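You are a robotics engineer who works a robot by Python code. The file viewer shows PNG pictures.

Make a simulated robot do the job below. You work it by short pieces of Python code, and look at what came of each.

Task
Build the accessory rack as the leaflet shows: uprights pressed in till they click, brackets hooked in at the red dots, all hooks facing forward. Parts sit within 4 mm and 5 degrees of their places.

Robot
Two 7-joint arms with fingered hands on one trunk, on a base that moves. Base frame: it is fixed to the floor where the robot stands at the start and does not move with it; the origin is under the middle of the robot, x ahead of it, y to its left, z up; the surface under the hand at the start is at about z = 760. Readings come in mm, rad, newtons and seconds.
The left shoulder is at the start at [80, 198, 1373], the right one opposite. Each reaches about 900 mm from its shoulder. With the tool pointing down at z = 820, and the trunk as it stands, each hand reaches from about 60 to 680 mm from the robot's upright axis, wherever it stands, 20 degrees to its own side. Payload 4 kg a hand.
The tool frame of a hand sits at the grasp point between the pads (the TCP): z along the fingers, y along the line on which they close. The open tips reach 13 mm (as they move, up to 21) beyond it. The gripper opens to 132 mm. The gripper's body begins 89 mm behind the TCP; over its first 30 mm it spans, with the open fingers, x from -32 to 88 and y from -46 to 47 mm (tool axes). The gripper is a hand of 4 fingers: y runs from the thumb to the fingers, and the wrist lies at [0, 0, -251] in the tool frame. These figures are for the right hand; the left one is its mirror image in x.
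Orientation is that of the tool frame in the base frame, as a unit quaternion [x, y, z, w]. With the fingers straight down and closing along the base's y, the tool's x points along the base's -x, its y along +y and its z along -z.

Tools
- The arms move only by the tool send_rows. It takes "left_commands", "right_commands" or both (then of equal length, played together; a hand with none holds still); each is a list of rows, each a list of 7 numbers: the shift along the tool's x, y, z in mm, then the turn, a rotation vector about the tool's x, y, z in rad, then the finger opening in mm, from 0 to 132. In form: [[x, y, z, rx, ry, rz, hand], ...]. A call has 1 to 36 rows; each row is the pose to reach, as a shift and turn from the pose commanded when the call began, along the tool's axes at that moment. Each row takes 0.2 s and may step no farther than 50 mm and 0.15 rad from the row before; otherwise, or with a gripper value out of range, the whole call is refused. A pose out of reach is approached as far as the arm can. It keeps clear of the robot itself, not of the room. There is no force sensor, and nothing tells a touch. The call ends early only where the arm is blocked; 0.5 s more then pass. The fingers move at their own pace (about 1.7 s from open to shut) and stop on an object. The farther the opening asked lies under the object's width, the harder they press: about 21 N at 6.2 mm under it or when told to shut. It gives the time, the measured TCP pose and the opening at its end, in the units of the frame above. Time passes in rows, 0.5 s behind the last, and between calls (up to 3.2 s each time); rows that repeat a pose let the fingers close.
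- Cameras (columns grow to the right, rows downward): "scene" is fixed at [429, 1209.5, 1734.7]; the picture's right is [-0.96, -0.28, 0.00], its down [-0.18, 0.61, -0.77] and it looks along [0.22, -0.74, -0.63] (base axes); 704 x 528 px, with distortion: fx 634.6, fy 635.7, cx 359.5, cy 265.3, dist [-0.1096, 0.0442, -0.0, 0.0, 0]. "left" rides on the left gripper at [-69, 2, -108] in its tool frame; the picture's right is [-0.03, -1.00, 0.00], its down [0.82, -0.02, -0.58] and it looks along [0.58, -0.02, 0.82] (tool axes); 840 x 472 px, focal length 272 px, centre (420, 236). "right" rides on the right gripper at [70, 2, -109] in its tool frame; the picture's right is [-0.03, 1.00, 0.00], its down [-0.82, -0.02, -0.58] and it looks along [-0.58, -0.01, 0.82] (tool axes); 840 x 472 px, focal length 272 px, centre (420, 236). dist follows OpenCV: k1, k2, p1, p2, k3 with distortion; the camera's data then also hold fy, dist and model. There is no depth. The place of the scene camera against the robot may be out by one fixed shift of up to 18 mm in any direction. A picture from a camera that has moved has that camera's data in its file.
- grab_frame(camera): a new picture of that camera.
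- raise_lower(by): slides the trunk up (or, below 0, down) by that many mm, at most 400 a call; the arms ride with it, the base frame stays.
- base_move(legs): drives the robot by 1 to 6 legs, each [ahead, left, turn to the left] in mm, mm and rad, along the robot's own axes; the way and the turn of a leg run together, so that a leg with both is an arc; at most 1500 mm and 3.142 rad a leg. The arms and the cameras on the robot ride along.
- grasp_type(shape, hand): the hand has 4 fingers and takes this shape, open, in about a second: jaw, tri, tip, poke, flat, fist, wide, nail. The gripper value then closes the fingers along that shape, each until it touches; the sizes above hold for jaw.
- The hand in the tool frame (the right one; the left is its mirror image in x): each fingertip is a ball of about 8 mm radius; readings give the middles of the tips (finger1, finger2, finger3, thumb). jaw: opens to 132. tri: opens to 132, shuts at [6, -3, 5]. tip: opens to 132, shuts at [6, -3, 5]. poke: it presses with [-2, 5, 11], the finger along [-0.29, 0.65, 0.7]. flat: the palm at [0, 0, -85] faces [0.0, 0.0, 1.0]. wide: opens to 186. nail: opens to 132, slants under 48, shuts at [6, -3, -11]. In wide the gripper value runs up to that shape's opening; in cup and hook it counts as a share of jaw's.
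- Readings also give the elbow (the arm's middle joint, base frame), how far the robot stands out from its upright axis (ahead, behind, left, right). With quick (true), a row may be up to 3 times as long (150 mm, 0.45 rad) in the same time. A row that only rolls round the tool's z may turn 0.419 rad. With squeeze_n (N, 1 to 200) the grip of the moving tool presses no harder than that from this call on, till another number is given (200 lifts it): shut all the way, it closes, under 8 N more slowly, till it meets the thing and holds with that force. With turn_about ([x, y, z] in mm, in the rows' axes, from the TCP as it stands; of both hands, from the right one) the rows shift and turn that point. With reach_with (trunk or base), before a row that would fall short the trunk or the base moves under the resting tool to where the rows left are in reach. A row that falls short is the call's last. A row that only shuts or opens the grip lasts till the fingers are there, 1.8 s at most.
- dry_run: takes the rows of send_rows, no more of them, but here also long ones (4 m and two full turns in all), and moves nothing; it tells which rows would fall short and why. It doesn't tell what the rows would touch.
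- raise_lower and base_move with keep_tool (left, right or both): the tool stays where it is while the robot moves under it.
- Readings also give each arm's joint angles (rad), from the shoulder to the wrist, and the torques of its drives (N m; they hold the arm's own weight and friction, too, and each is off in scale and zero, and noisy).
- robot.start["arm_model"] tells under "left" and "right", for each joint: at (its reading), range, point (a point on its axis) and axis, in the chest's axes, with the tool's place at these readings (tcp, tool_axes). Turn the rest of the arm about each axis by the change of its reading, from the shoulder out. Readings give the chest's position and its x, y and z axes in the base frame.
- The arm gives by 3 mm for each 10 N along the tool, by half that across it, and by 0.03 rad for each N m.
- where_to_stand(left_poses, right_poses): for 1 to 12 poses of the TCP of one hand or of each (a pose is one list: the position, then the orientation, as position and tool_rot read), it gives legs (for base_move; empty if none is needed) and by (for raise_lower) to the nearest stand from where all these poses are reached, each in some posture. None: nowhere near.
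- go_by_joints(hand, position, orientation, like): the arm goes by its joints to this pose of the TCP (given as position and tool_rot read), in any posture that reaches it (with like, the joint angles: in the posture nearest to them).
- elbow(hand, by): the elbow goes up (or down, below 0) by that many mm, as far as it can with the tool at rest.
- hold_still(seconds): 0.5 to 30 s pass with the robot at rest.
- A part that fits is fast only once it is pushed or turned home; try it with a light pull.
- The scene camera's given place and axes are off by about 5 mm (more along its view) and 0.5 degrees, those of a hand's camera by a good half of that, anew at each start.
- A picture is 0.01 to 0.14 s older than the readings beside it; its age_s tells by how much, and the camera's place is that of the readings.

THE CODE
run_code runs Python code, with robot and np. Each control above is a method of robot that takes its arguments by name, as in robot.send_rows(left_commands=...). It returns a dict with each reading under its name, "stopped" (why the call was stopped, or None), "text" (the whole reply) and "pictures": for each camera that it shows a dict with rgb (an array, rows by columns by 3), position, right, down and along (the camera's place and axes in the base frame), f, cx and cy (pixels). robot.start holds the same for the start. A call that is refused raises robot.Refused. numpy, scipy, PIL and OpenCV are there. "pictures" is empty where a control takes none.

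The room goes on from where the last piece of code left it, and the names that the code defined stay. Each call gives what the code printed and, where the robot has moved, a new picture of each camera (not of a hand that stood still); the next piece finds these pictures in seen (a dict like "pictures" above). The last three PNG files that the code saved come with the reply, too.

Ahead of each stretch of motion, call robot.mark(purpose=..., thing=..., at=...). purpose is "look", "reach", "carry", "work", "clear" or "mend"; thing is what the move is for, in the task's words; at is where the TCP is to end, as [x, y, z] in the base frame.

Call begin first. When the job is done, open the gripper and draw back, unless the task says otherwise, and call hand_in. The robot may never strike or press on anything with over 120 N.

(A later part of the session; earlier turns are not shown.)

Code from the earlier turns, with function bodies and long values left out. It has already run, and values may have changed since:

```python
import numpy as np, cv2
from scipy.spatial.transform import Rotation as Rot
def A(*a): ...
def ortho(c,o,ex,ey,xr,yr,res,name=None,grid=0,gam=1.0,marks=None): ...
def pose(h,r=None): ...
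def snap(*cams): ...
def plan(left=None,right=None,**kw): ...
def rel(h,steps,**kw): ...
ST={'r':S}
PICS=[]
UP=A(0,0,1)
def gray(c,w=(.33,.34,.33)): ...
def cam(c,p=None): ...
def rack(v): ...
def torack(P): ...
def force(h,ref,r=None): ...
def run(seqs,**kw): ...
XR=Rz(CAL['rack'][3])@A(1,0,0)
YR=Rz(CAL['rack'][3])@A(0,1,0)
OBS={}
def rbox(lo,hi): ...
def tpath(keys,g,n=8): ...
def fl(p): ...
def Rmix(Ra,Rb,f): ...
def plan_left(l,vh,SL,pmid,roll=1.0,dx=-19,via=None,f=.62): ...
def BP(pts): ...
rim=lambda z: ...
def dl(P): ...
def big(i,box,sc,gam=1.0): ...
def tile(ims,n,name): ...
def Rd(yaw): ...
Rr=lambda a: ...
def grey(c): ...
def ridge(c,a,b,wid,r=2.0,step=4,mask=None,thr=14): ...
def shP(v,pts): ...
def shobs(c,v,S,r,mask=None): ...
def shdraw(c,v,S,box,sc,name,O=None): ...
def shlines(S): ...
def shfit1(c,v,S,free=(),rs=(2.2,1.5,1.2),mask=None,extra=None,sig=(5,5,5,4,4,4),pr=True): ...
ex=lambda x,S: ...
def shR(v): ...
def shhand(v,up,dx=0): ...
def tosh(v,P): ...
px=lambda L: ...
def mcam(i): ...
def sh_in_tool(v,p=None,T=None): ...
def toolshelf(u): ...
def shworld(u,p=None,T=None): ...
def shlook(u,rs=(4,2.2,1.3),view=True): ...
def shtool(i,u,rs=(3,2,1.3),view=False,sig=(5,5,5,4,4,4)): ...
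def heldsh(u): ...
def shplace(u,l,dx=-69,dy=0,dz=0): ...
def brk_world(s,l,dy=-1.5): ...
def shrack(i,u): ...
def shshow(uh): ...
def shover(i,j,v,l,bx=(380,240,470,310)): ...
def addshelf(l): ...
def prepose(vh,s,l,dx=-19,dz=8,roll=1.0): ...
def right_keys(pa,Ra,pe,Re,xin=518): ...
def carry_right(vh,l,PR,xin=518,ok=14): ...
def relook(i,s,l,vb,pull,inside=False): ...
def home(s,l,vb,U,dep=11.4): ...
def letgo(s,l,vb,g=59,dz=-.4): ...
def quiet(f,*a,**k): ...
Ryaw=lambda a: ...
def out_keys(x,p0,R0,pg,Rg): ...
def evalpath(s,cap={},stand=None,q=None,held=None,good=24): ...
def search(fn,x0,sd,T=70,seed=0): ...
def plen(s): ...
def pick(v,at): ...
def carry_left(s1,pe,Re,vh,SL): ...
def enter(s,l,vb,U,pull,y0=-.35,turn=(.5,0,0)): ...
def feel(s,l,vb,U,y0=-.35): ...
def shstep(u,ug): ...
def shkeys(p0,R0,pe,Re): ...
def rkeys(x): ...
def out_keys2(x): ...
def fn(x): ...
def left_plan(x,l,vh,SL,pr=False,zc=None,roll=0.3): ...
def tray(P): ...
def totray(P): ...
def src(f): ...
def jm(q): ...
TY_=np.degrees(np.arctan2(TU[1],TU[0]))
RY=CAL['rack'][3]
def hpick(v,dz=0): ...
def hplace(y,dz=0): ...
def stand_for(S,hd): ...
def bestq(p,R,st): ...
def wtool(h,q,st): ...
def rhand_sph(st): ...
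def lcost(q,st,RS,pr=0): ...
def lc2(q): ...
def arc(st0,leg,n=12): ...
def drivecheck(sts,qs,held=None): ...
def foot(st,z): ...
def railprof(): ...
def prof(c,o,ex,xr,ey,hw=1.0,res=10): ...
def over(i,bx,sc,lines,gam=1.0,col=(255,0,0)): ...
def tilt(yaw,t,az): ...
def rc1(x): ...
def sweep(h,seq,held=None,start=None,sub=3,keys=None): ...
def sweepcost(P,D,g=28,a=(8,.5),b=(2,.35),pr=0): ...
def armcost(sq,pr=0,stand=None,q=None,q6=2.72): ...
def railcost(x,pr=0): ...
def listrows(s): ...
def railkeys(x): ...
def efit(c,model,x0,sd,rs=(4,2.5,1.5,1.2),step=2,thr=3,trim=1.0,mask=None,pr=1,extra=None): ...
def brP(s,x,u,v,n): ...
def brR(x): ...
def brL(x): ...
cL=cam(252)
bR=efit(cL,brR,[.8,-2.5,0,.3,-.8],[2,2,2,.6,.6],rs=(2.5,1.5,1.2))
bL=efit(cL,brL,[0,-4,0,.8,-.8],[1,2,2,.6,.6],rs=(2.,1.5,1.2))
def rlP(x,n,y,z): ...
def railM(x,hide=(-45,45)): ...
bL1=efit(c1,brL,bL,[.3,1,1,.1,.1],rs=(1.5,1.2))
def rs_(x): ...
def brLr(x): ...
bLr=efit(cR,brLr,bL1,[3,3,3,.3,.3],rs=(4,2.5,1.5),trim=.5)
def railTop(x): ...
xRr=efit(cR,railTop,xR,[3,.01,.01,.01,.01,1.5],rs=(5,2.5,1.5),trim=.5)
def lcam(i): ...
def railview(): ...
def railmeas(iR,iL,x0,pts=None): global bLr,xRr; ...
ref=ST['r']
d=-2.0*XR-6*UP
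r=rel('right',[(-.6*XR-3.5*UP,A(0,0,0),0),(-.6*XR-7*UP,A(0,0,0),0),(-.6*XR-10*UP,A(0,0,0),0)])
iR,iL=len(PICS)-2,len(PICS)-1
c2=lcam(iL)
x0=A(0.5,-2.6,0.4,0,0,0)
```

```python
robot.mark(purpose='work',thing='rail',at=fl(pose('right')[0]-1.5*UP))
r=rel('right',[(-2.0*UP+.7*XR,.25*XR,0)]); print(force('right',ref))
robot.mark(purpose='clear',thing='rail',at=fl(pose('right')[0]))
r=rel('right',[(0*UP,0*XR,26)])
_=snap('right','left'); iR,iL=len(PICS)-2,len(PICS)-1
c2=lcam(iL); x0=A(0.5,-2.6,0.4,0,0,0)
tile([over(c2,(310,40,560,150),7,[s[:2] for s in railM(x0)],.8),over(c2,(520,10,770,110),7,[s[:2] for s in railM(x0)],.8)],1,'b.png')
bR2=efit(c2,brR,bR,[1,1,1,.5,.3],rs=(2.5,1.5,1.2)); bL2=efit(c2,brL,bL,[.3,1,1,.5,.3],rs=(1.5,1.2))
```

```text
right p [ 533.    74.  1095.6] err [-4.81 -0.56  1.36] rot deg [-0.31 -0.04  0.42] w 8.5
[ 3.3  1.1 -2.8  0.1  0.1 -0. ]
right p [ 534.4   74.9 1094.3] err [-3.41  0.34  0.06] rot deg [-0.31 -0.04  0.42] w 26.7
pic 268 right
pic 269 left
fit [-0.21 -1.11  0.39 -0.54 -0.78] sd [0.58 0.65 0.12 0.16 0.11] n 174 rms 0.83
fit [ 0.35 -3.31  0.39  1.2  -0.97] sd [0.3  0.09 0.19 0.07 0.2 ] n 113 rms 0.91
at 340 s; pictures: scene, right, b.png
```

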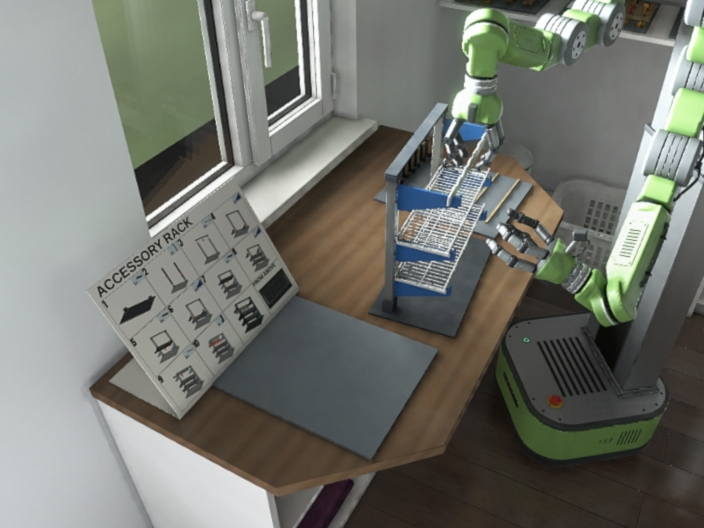

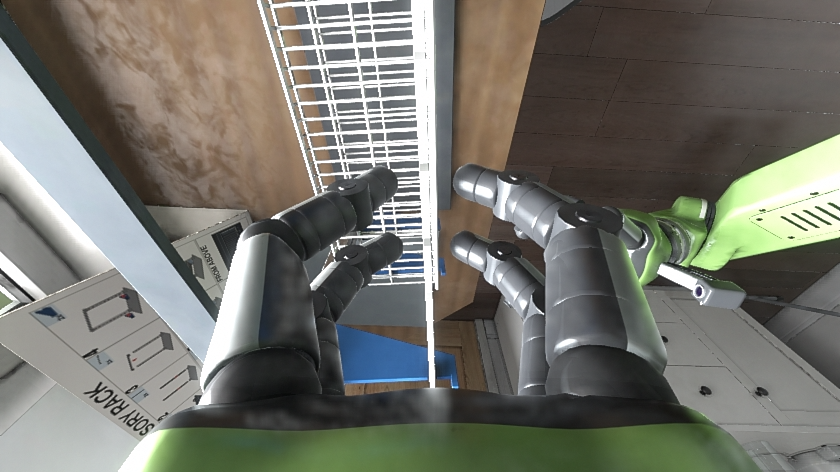

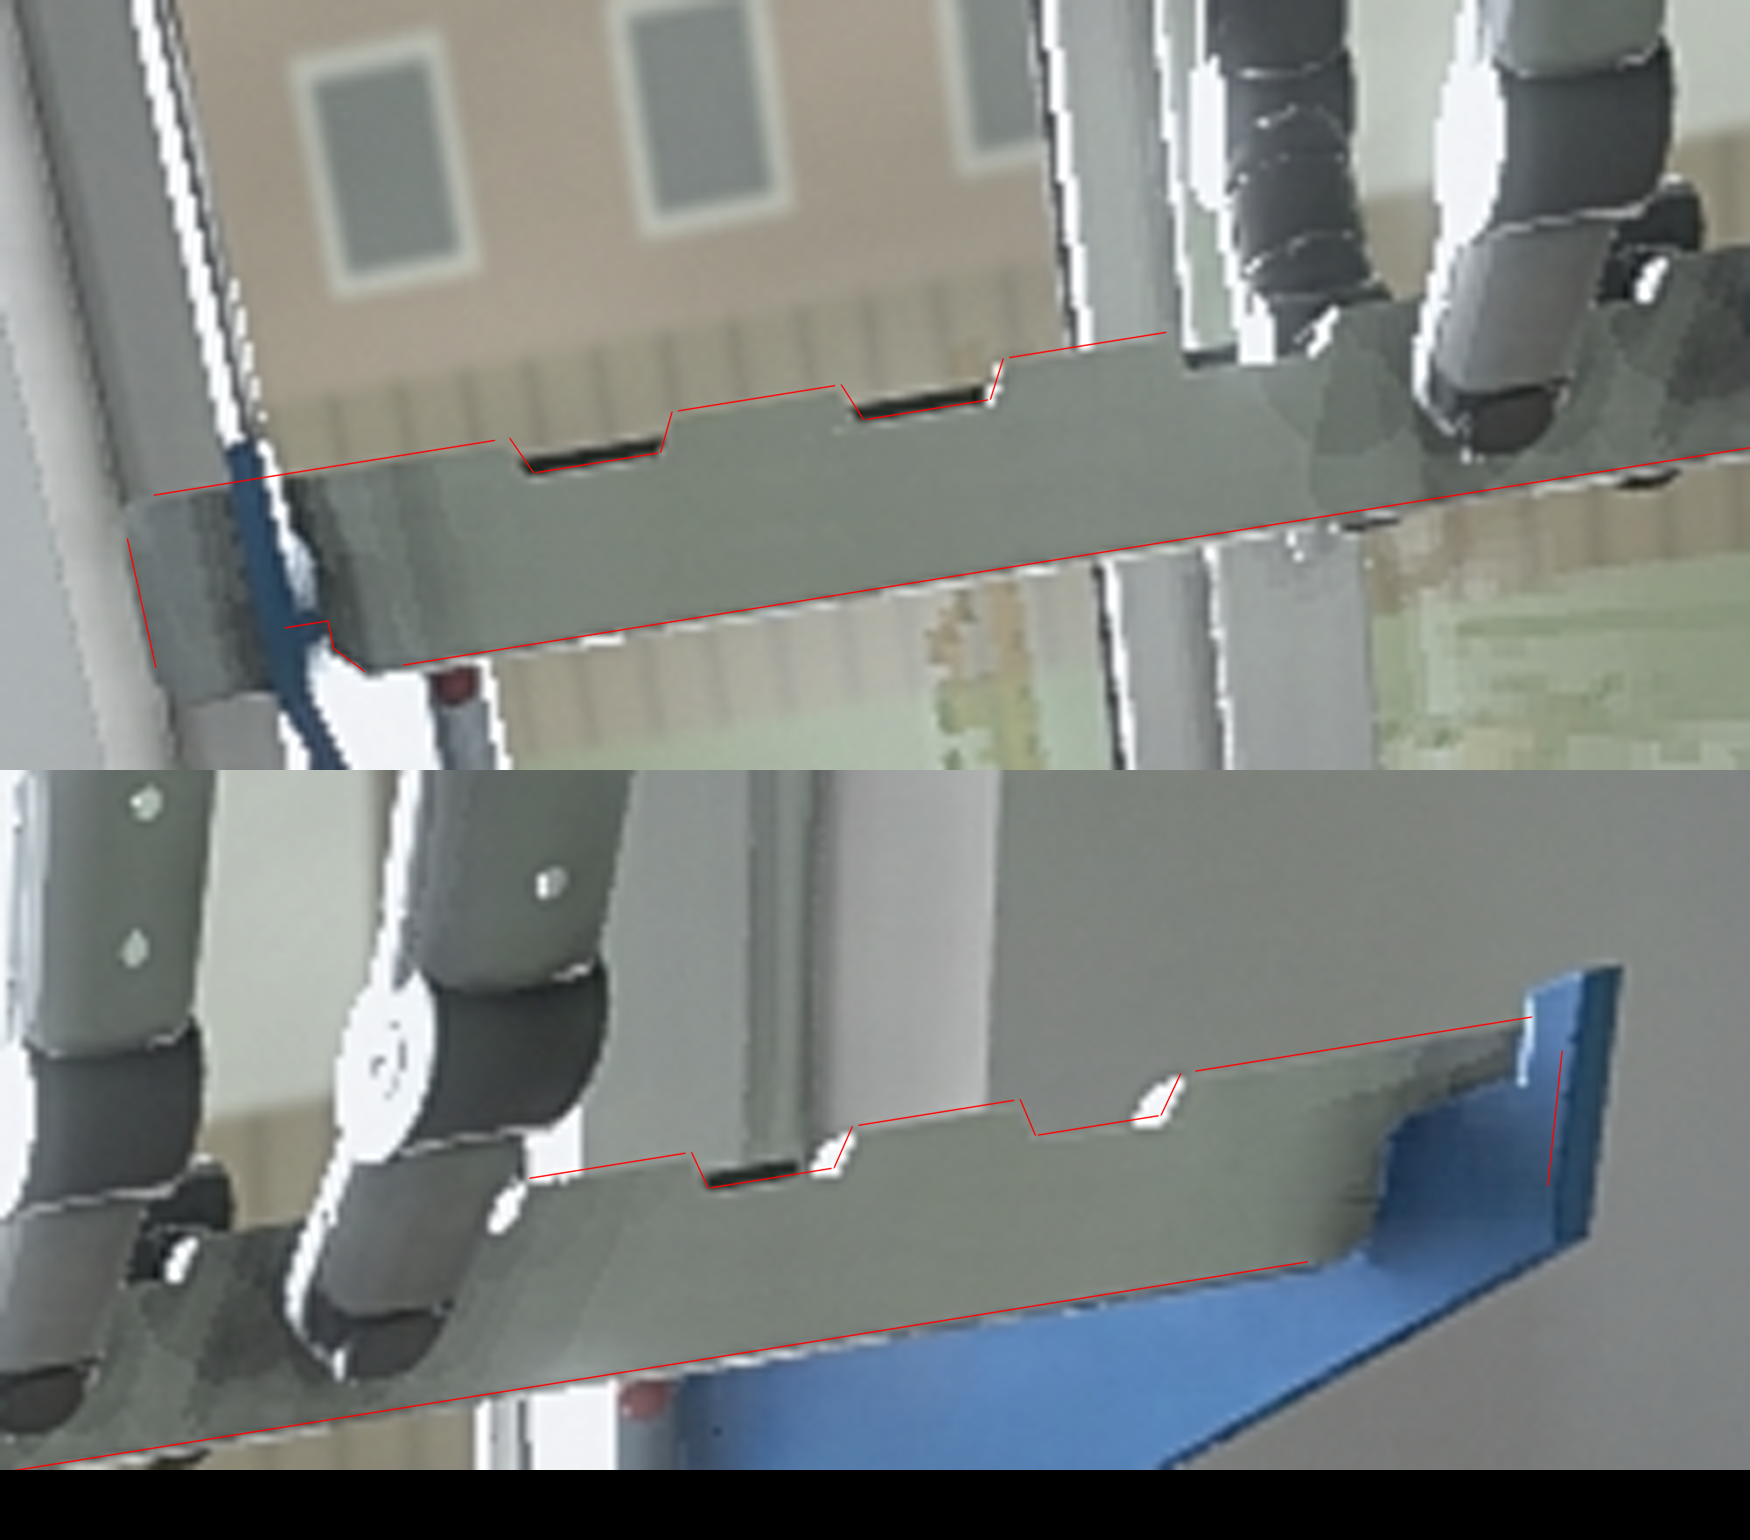

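```python
print(cL.keys()); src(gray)
def lcam(i,base=None):
    c=cam(i); b=base or cL
    for k in('position','right','down','along'): c[k]=b[k]
    return c
c2=lcam(269)
xS=efit(c2,railM,[.5,-2.5,0,0,0,0],[1,1,1,.3,.5,.3],rs=(1.5,1.2),thr=1.5,trim=.5)
bR2=efit(c2,brR,bR,[1,1,1,.5,.3],rs=(2.5,1.5,1.2))
b_,xr_=railmeas(268,269,A(-1,-2.8,0,0,0,.3))
M=mcam(268); tile([np.array(ortho(M,A(0,0,-6.4),A(1,0,0),A(0,-1,0),(-140,80),(-12,12),7,grid=10,gam=3.0))],1,'a.png')
print(np.round(torack(pose('right')[0]),1))
```

```text
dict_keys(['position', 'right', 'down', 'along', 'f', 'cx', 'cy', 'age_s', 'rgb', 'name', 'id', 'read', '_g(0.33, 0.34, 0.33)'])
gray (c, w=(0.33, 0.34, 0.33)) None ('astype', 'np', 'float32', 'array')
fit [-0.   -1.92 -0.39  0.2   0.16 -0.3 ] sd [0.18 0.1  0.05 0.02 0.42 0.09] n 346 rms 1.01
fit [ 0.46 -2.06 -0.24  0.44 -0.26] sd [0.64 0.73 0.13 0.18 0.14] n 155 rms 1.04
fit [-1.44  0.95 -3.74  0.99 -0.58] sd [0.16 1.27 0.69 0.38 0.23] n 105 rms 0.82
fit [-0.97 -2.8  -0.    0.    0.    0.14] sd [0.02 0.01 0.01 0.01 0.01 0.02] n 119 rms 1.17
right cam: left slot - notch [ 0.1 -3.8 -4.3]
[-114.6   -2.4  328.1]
at 340 s; pictures: a.png
```

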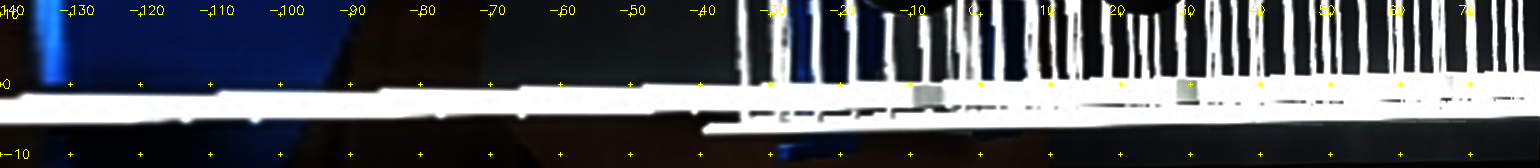

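```python
OBS['railS']=rbox((-115.5,-170,313),(-111.5,166,335))
def hpick(v,dz=0): return tray(A(163.5,v,821+dz)),Rd(TY_-90)
def backkeys(x,p0,R0,pe,Re):
    return [(p0,R0),(p0+24*UP-3*YR,R0)]+[(A(x[6*j:6*j+3]),tilt(*x[6*j+3:6*j+6])) for j in range(2)]+[(pe+A(x[12],x[13],45),Rmix(Re,tilt(*x[9:12]),.1)),(pe,Re)]
def backcost(x,p0,R0,pe,Re,g=26,pr=0,stand=None):
    sq=plan(right=tpath(backkeys(x,p0,R0,pe,Re),g)); s=sq['right']; P,D=sweep('right',s); c=sweepcost(P,D,g=26,pr=pr)
    return c+armcost(sq,pr,stand=stand)+plen(s)*.3+len(s)*4+abs(x[4:12:6]).sum()*.5+((x[3]+99)**2+(x[9]+102)**2)*.1
p0,R0=pose('right'); pe,Re=hpick(-287,30)
x0=A(548,-70,1140,-99,18,50, 630,-280,1030,-102,10,20, -15,25)
fb=lambda x,pr=0: backcost(x,p0,R0,pe,Re,pr=pr)
print(fb(x0,1)); xb=search(fb,x0,[12,12,12,3,4,10]*2+[8,8],T=85,seed=1); fb(xb,1)
sq=plan(right=tpath(backkeys(xb,p0,R0,pe,Re),26)); listrows(sq['right'])
```

```text
mid-way: ['hand/upR 29@6', 'hand/bar 21@6', 'hand/br-12 10@6', 'hand/railS 15@5']
right rows 20 {'err': 0.08, 'dq': 0.26, 'q6': 1.78, 'lim': 0.18} q [ 0.67 -0.04  0.82  0.7   2.59  1.78 -0.53]
  clear: right/column -9@11; right/finger/hooks 13@19; right/finger/railS 13@0; right/finger/br-12 13@5; right/finger/board 21@19; right/finger/bar 23@6; right/finger/upR 29@6; arms 110@(0, 'finger', 'finger')
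2332.3929665131627
tries 195 cost 407.0 [539.15, -61.69, 1164.02, -94.82, 14.6, 31.79, 643.84, -240.37, 995.66, -91.04, -18.56, 31.75, -11.42, 76.97]
mid-way: ['hand/upR 33@7', 'hand/bar 26@7', 'hand/br-12 25@6', 'hand/railS 25@7']
right rows 21 {'err': 0.04, 'dq': 0.25, 'q6': 1.84, 'lim': 0.1} q [ 0.67 -0.01  0.71  0.82  2.56  1.84 -0.55]
  clear: right/finger/railS 12@0; right/finger/hooks 13@20; right/finger/board 21@20; right/finger/br-12 25@6; right/finger/bar 28@7; right/column 34@9; arms 110@(0, 'finger', 'finger')
[ 534.   72. 1117.] [-115.   -5.  351.] -97 0 26
[ 534.   50. 1147.] [-113.  -27.  380.] -97 2 26
[ 534.   19. 1164.] [-109.  -58.  398.] -96 7 26
[ 535.  -18. 1169.] [-103.  -95.  403.] -95 11 26
[ 539.  -56. 1163.] [ -95. -132.  397.] -94 14 26
[ 546.  -91. 1151.] [ -84. -166.  385.] -93 15 26
[ 557. -122. 1132.] [ -70. -196.  366.] -92 12 26
[ 570. -149. 1109.] [ -53. -221.  343.] -91 6 26
[ 586. -172. 1083.] [ -35. -242.  316.] -90 1 26
[ 603. -193. 1055.] [ -15. -260.  289.] -89 8 26
[ 621. -213. 1028.] [   5. -279.  262.] -89 14 26
[ 639. -236. 1002.] [  25. -299.  236.] -89 18 26
[ 657. -261.  980.] [  46. -322.  214.] -91 18 26
[ 672. -291.  960.] [  65. -350.  194.] -94 16 26
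[ 686. -322.  943.] [  82. -379.  177.] -97 12 26
[ 698. -355.  926.] [  97. -411.  160.] -100 7 26
[ 707. -389.  909.] [ 110. -443.  143.] -102 4 26
[ 714. -422.  891.] [ 121. -475.  125.] -104 2 26
[ 719. -453.  874.] [ 129. -506.  108.] -104 1 26
[ 723. -480.  858.] [ 136. -532.   92.] -105 0 26
[ 724. -491.  851.] [ 139. -543.   85.] -105 0 26
at 340 s; pictures: none, as the robot has not moved
```

```python
fb2=lambda x: fb(x)+max(0,-x[10])**2*.5
x0=A(555,-70,1165,-97,12,40, 690,-260,1020,-100,0,20, 0,35)
print(fb(x0,1)); xb=search(fb2,x0,[12,12,12,3,4,10]*2+[8,8],T=85,seed=2); fb(xb,1)
sq=plan(right=tpath(backkeys(xb,p0,R0,pe,Re),26)); listrows(sq['right'])
```

```text
mid-way: ['hand/upR 20@7', 'hand/bar 12@7', 'hand/br-12 30@7', 'hand/railS 35@2']
right rows 21 {'err': 0.03, 'dq': 0.23, 'q6': 1.83, 'lim': 0.06} q [ 0.67 -0.01  0.71  0.81  2.56  1.83 -0.55]
  clear: right/finger/railS 12@0; right/finger/hooks 13@20; right/finger/bar 14@6; right/finger/board 21@20; right/column 22@10; right/finger/upR 23@6; right/finger/br-12 29@6; arms 110@(0, 'finger', 'finger')
725.2696330069075
tries 217 cost 417.2 [532.5, -75.08, 1155.39, -97.31, 13.27, 59.8, 685.83, -247.77, 1006.78, -103.38, -5.14, 38.96, 1.95, 28.22]
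mid-way: ['hand/upR 30@7', 'hand/bar 23@7', 'hand/br-12 23@6', 'hand/railS 24@6']
right rows 21 {'err': 0.04, 'dq': 0.24, 'q6': 1.8, 'lim': 0.1} q [ 0.67 -0.03  0.78  0.74  2.58  1.8  -0.54]
  clear: right/finger/hooks 13@20; right/finger/railS 13@0; right/finger/board 21@20; right/finger/br-12 24@6; right/finger/bar 26@6; right/column 27@9; arms 110@(0, 'finger', 'finger')
[ 534.   72. 1118.] [-115.   -5.  352.] -97 0 26
[ 531.   48. 1146.] [-114.  -30.  380.] -97 2 26
[ 529.   15. 1162.] [-113.  -63.  396.] -97 6 26
[ 529.  -23. 1164.] [-109. -101.  398.] -97 10 26
[ 532.  -62. 1158.] [-101. -138.  391.] -97 13 26
[ 542.  -96. 1144.] [ -87. -172.  378.] -97 14 26
[ 559. -126. 1125.] [ -67. -199.  359.] -98 13 26
[ 581. -150. 1103.] [ -43. -220.  337.] -99 10 26
[ 605. -170. 1080.] [ -16. -237.  314.] -100 6 26
[ 631. -189. 1057.] [  12. -254.  291.] -101 3 26
[ 655. -211. 1035.] [  38. -272.  269.] -102 2 26
[ 677. -237. 1015.] [  63. -296.  249.] -103 4 26
[ 694. -268.  998.] [  83. -324.  232.] -104 6 26
[ 706. -302.  984.] [ 100. -357.  218.] -104 6 26
[ 715. -338.  971.] [ 113. -392.  204.] -104 5 26
[ 721. -374.  956.] [ 122. -427.  190.] -104 4 26
[ 724. -409.  938.] [ 130. -461.  172.] -105 2 26
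[ 726. -441.  915.] [ 135. -493.  149.] -105 1 26
[ 726. -466.  889.] [ 138. -518.  123.] -105 0 26
[ 725. -485.  863.] [ 139. -536.   97.] -105 0 26
[ 724. -491.  851.] [ 139. -543.   85.] -105 0 26
at 340 s; pictures: none, as the robot has not moved
```

```python
robot.mark(purpose='reach',thing='hook',at=fl(hpick(-287)[0]))
r=run(sq); print(np.round(r['right_joint angles'],2),np.round(totray(pose('right')[0]),1))
_=snap('right','left'); iR,iL=len(PICS)-2,len(PICS)-1
tile([big(iR,(370,130,490,330),8,.6)],1,'a.png')
```

```text
right err [-1.11 -0.81 -4.  ] rot deg [ 0.34  0.12 -0.21] w 26.8
[ 0.67 -0.03  0.76  0.78  2.57  1.83 -0.55] [ 162.6 -288.1  847. ]
pic 270 right
pic 271 left
at 345 s; pictures: scene, right, a.png
```

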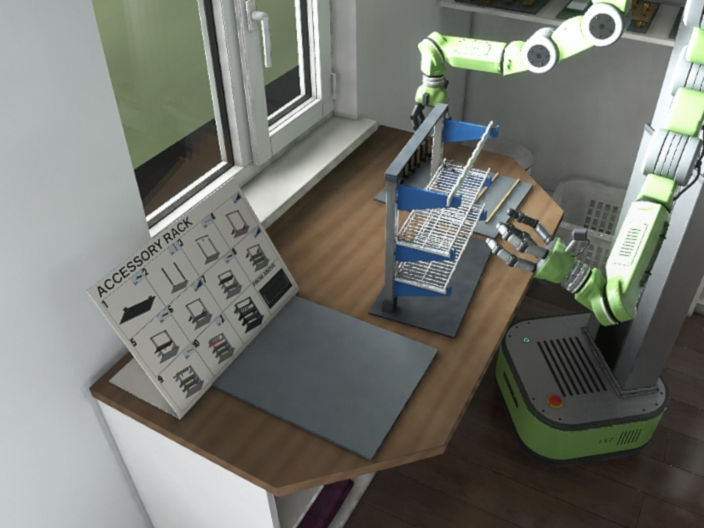

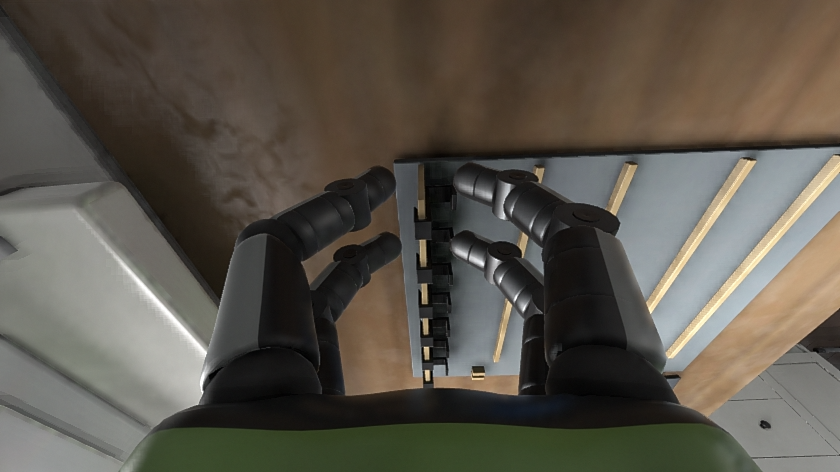

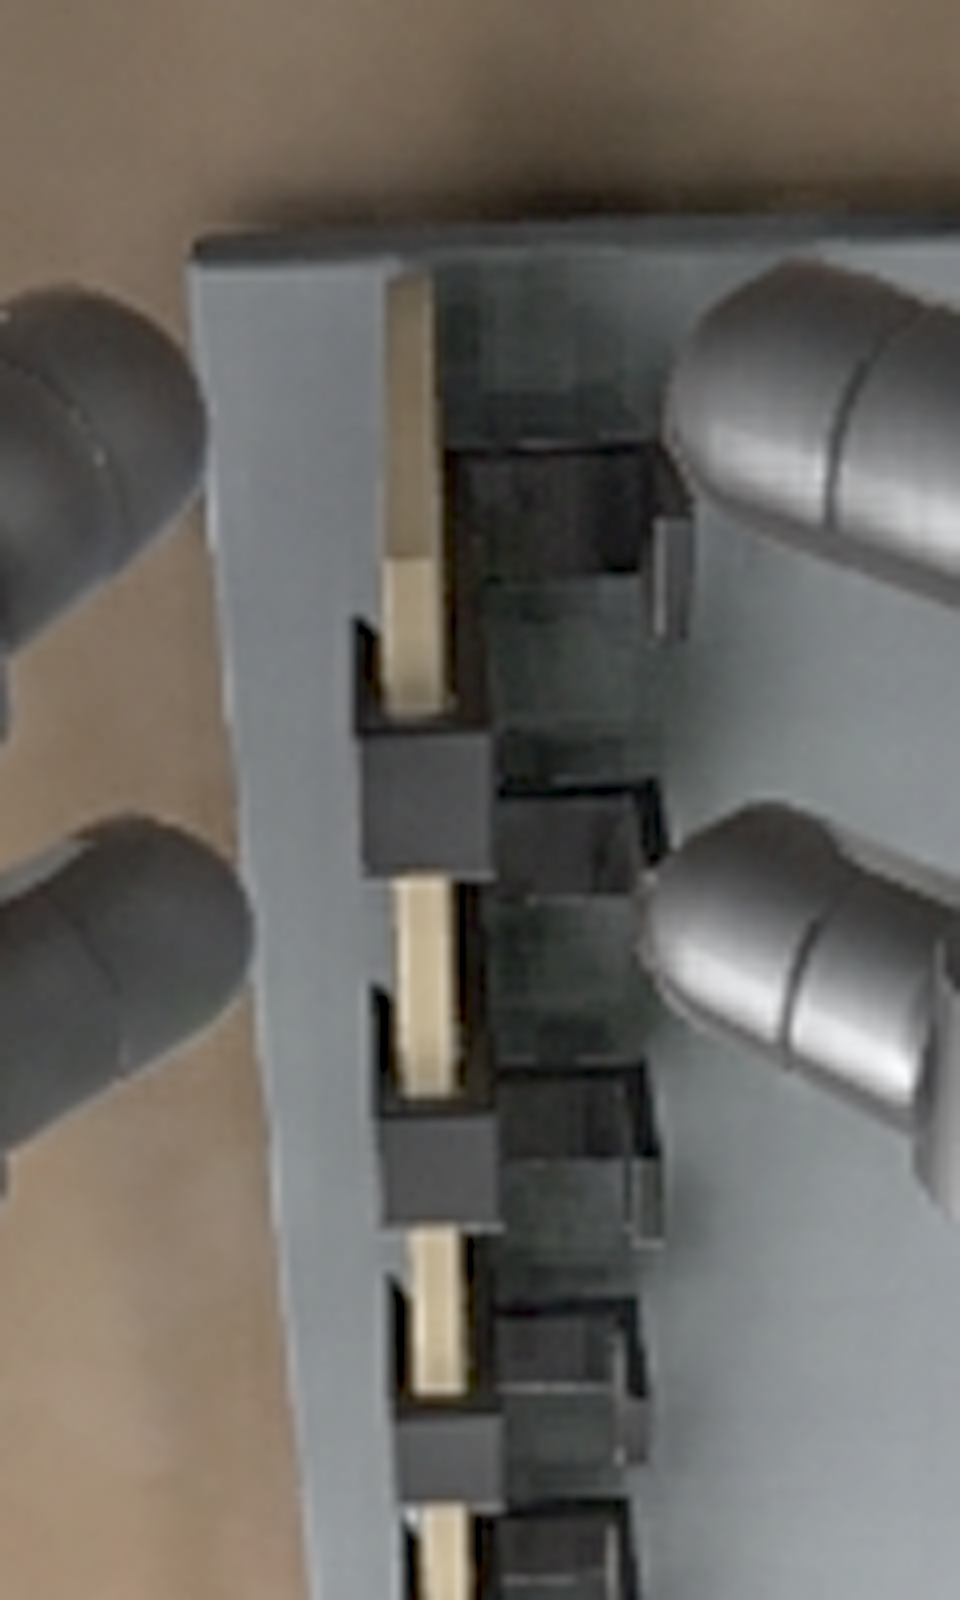

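```python
def hkP(x,a,b,c):
    """hook frame in the tool frame: a along the row (+ toward the camera), b toward the J, c down from the top; x: place of the top's middle and turn (deg)"""
    return x[:3]+Rot.from_rotvec(np.radians(x[3:6])).as_matrix()@A(a,b,c)
def rowM(x,ks=range(5),pitch=37):
    L=[]
    for k in ks:
        f=lambda a,b,c=0: hkP(x,a-pitch*k,b,c)
        L+=[(f(6,-5),f(6,5)),(f(-6,-5),f(-6,5)),(f(-6,-5),f(6,-5)),(f(6,-5),f(6,-5,12))]
        if k<2: L+=[(f(-6,5),f(6,5))]
        if k in(0,2,3): L+=[(f(6,7,48.5),f(6,20,48.5))]
    return L
M=mcam(270); xh=efit(M,rowM,[-19,0,22,0,0,0],[3,3,3,.5,.5,1],rs=(3,2,1.2),step=1.5,trim=1,thr=2)
a_=np.array(ortho(M,hkP(xh,6,0,0),A(0,1,0),A(0,0,-1),(-15,30),(-55,8),14,grid=5,gam=.5))
tile([over(M,(390,160,470,340),7,[s[:2] for s in rowM(xh)],.6),a_],2,'a.png')
```

```text
fit [-20.32  -0.33  22.55   1.74   0.27  -0.3 ] sd [0.17 0.05 0.25 0.38 0.08 0.04] n 190 rms 0.98
at 345 s; pictures: a.png
```

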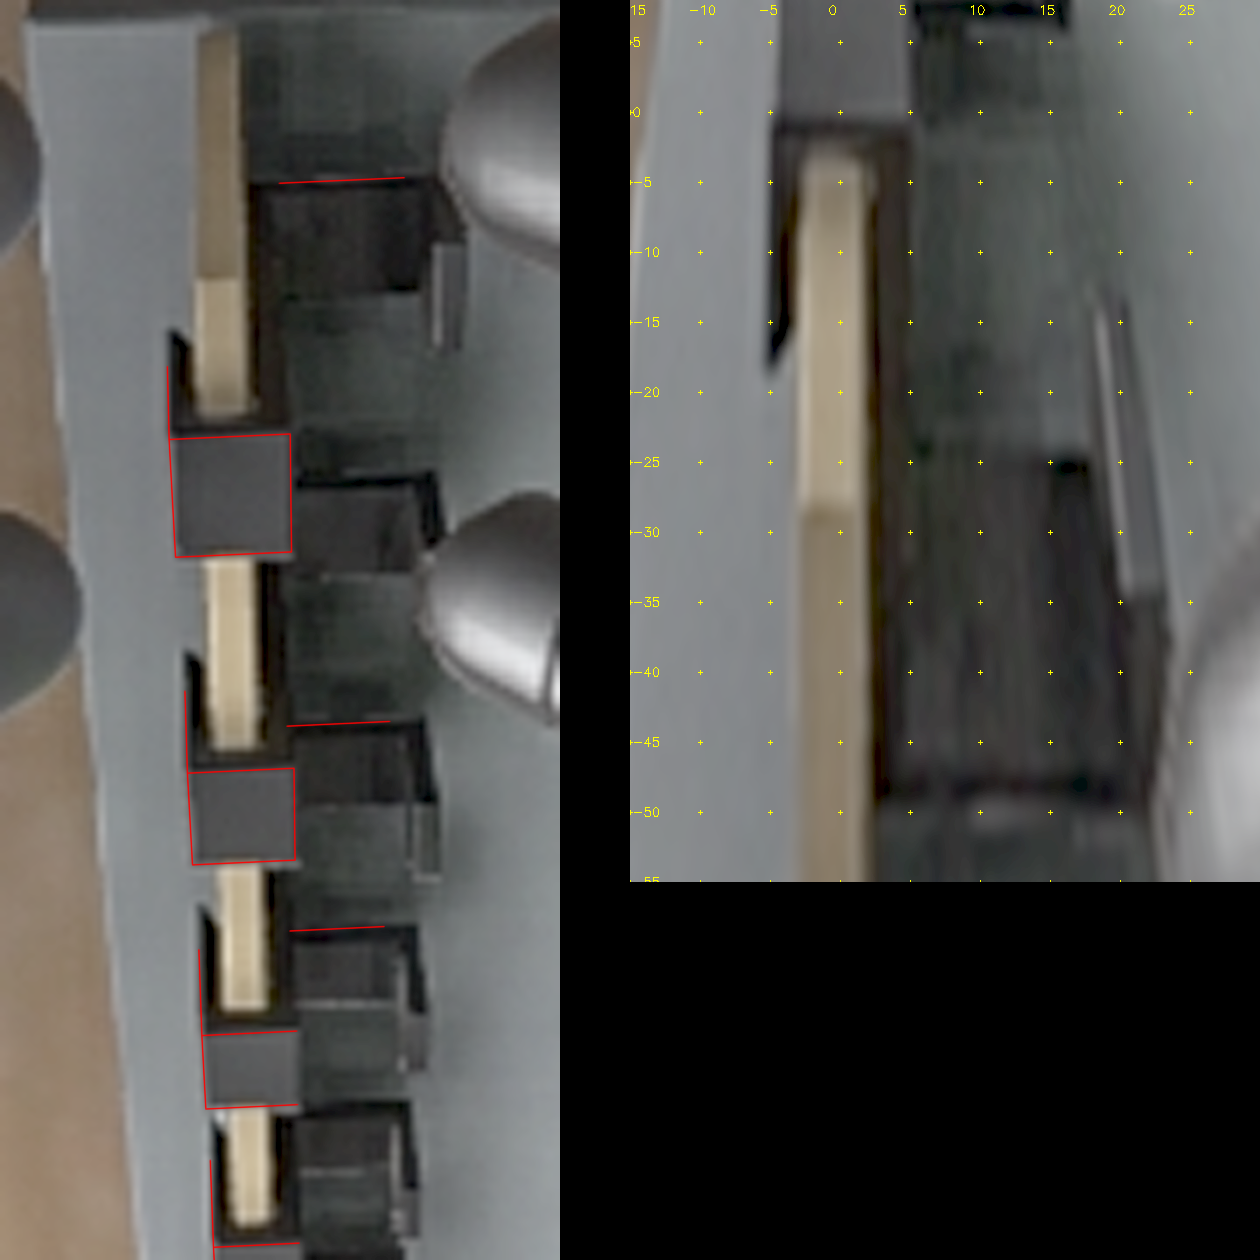

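```python
p,T=pose('right'); d=T@(xh[:3]-A(-18,0,-6)); w_=T@A(0,0,xh[5]); print(d,w_)
r=rel('right',[(d*A(.8,.8,.55),w_,24),(d,w_,20),(d,w_,5.5),(d,w_,5.5)],squeeze_n=7)
print(np.round(totray(pose('right')[0]),1),r['right_fingertips'],r['right_gripper_width'])
_=snap('right'); iR=len(PICS)-1; M=mcam(iR)
def rowM2(x,ks=range(3),pitch=37):
    L=[]
    for k in ks:
        f=lambda a,b,c=0: hkP(x,a-pitch*k,b,c)
        L+=[(f(6,-5),f(6,5)),(f(-6,-5),f(-6,5)),(f(-6,-5),f(6,-5)),(f(-6,5),f(6,5)),(f(6,7,48.5),f(6,20,48.5))]
    return L
xg=efit(M,rowM2,[-18,0,-6,0,0,0],[3,3,3,.5,.5,1],rs=(4,2,1.2),step=1.5,trim=1,thr=2)
tile([over(M,(385,160,475,350),7,[s[:2] for s in rowM2(xg)],.55)],2,'a.png')
```

```text
[  0.86   2.33 -28.54] [ 0.  -0.   0.3]
right p [ 723.6 -490.2  819.6] err [-1.47 -1.14 -2.86] rot deg [ 0.34  0.12 -0.67] w 4.7
[ 162.6 -286.   819.6] [[18.2, 11.2, 5.2], [-18.2, 10.5, 5.7], [-18.2, -12.8, 5.2], [18.2, -11.5, 5.7]] 4.7
pic 272 right
fit [-17.95  -0.    -5.29   0.02   0.25  -0.51] sd [0.19 0.05 0.22 0.41 0.09 0.07] n 128 rms 1.1
at 348 s; pictures: scene, right, a.png
```

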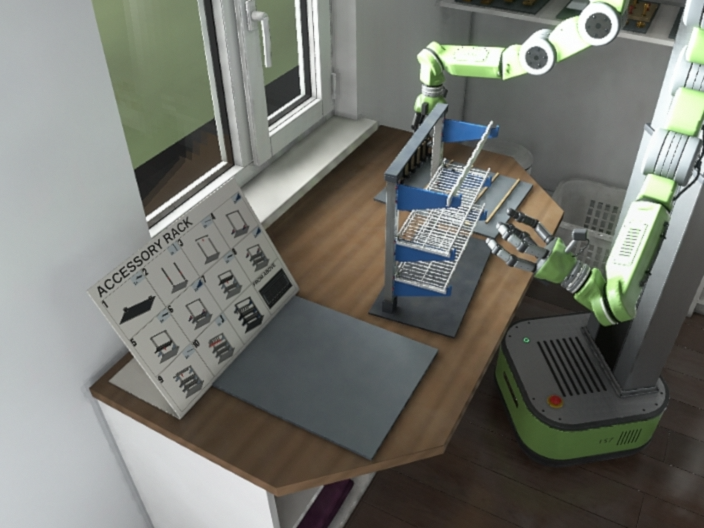

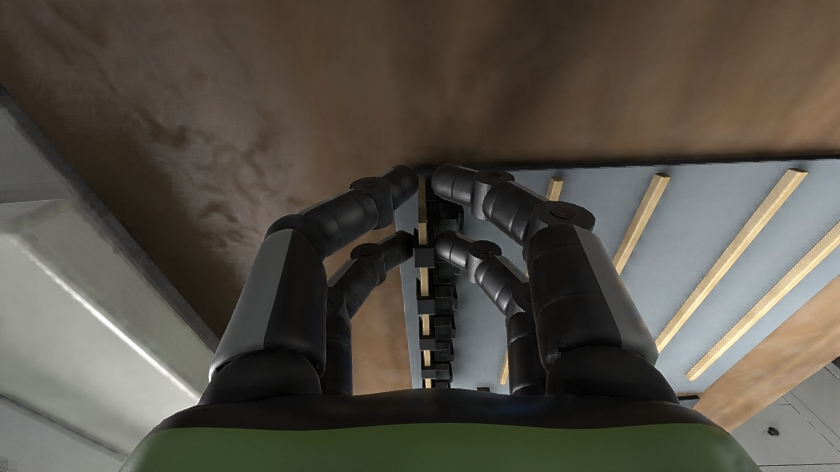

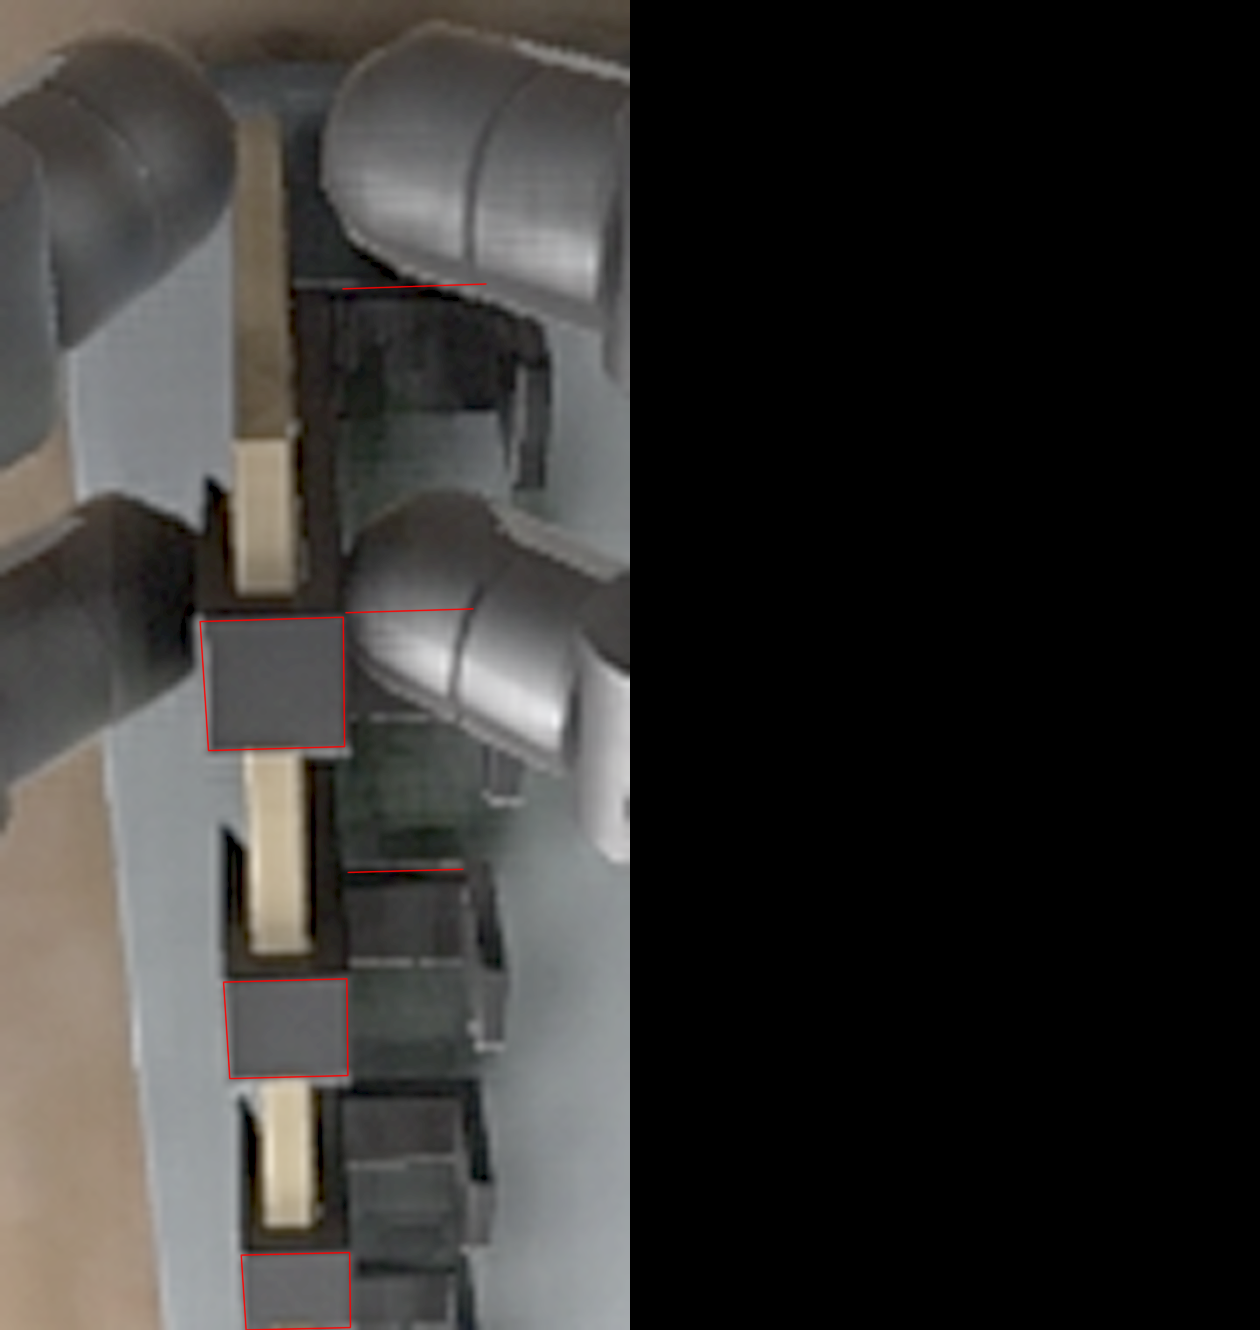

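```python
def fingview(i,z=-2):
    M=mcam(i); return np.array(ortho(M,A(0,0,z),A(0,1,0),A(1,0,0),(-35,35),(-40,35),9,grid=5,gam=.6))
tile([fingview(272),fingview(270),fingview(258)],3,'a.png')
for i in (272,270,258,259): print(i,PICS[i]['read']['right_fingertips'],PICS[i]['read']['right_gripper_width'])
```

```text
272 [[18.2, 11.2, 5.2], [-18.2, 10.5, 5.7], [-18.2, -12.8, 5.2], [18.2, -11.5, 5.7]] 4.7
270 [[18.1, 20.1, 5.8], [-17.8, 21.4, 5.1], [-18.0, -21.6, 5.2], [17.6, -21.0, 4.8]] 26.8
258 [[18.4, 7.1, 3.2], [-18.4, 6.9, 3.2], [-18.0, -8.8, 2.5], [18.1, -8.8, 3.1]] 9.7
259 [[17.9, 5.7, 2.6], [-18.1, 6.1, 3.4], [-18.6, -10.0, 3.9], [17.7, -8.5, 3.6]] 7.9
at 348 s; pictures: a.png
```

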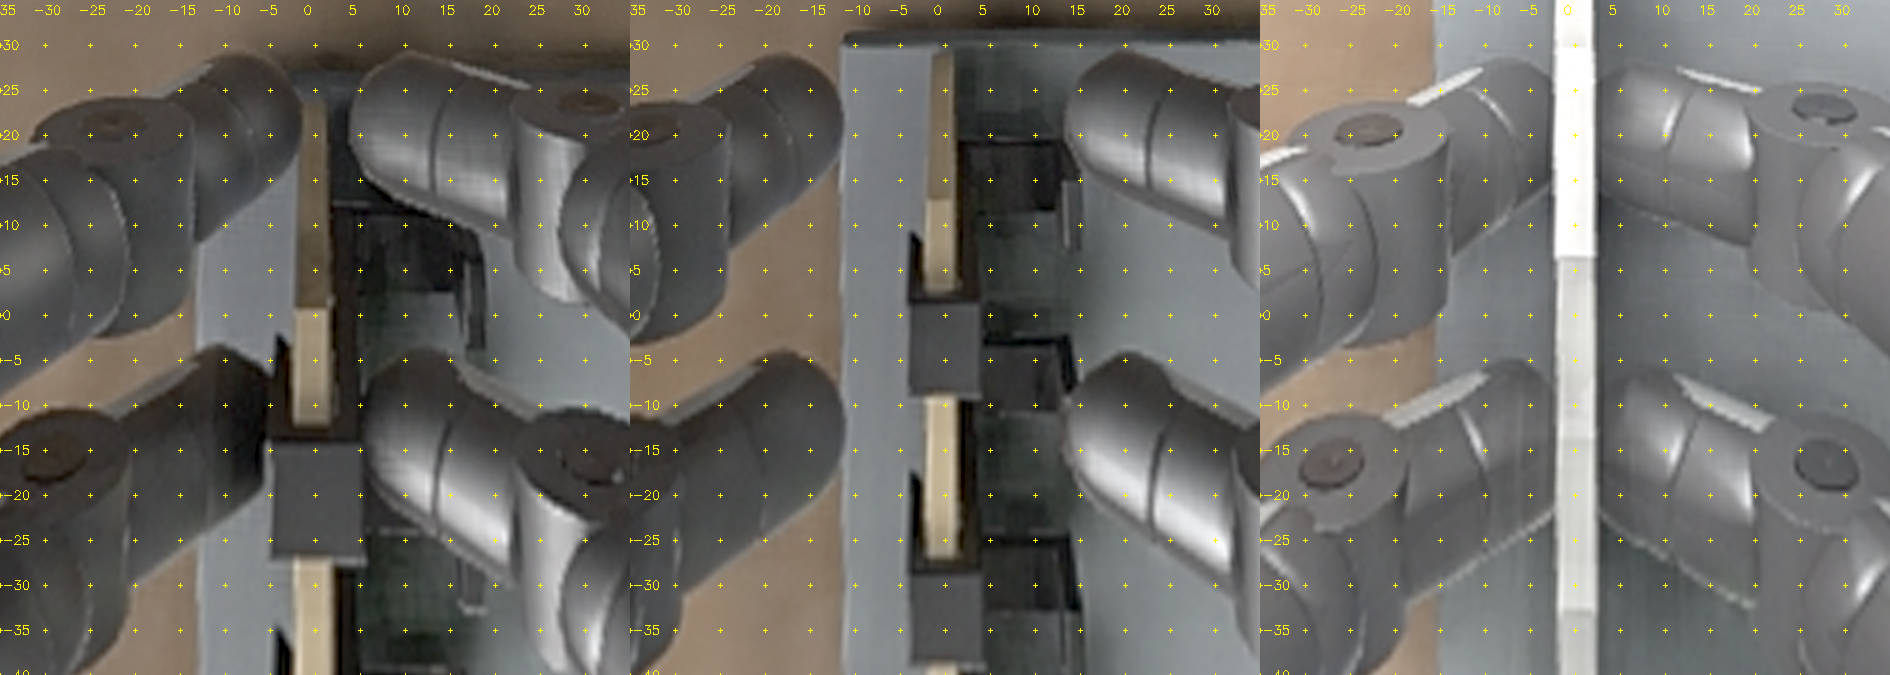

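```python
RX=-114.3
def hplace(y,dx=0,dz=0): return rack(A(RX+1.2+dx,y-2.3,335-1.5-5.3+dz)),Rd(RY-90)
robot.mark(purpose='carry',thing='hook',at=fl(hplace(96)[0]))
r=rel('right',[(10*UP,0*UP,5.5),(24*UP,0*UP,5.5)])
print(np.round(totray(pose('right')[0]),1),r['right_fingertips'],r['right_gripper_width'])
_=snap('right'); iR=len(PICS)-1; M=mcam(iR)
def oneM(x):
    f=lambda a,b,c=0: hkP(x,a,b,c)
    return [(f(6,-5),f(6,5)),(f(-6,-5),f(-6,5)),(f(-6,-5),f(6,-5)),(f(-6,5),f(6,5)),(f(6,3,48.5),f(6,17,48.5)),(f(6,2.5,14),f(6,2.5,47)),(f(6,23.3,33),f(-6,23.3,33)),(f(6,-5,13),f(6,-5,17.5))]
xg=efit(M,oneM,[-18,1,-5.3,0,0,0],[2,2,1,2,2,2],rs=(3,2,1.2),step=1.5,trim=.7,thr=2)
tile([over(M,(385,160,475,300),9,[],.55),over(M,(385,160,475,300),9,[s[:2] for s in oneM(xg)],.55)],2,'a.png')
```

```text
right p [ 724.2 -490.2  843.2] err [-0.87 -1.14 -3.26] rot deg [ 0.25  0.05 -0.42] w 5.3
[ 163.2 -285.9  843.2] [[18.2, 11.2, 5.2], [-18.0, 13.1, 6.0], [-17.8, -10.0, 5.8], [18.2, -11.5, 5.7]] 5.3
pic 273 right
fit [-13.35   2.76 -11.73   2.77  -1.56   0.58] sd [0.39 0.06 0.49 0.15 0.17 0.5 ] n 92 rms 1.32
at 349 s; pictures: scene, right, a.png
```

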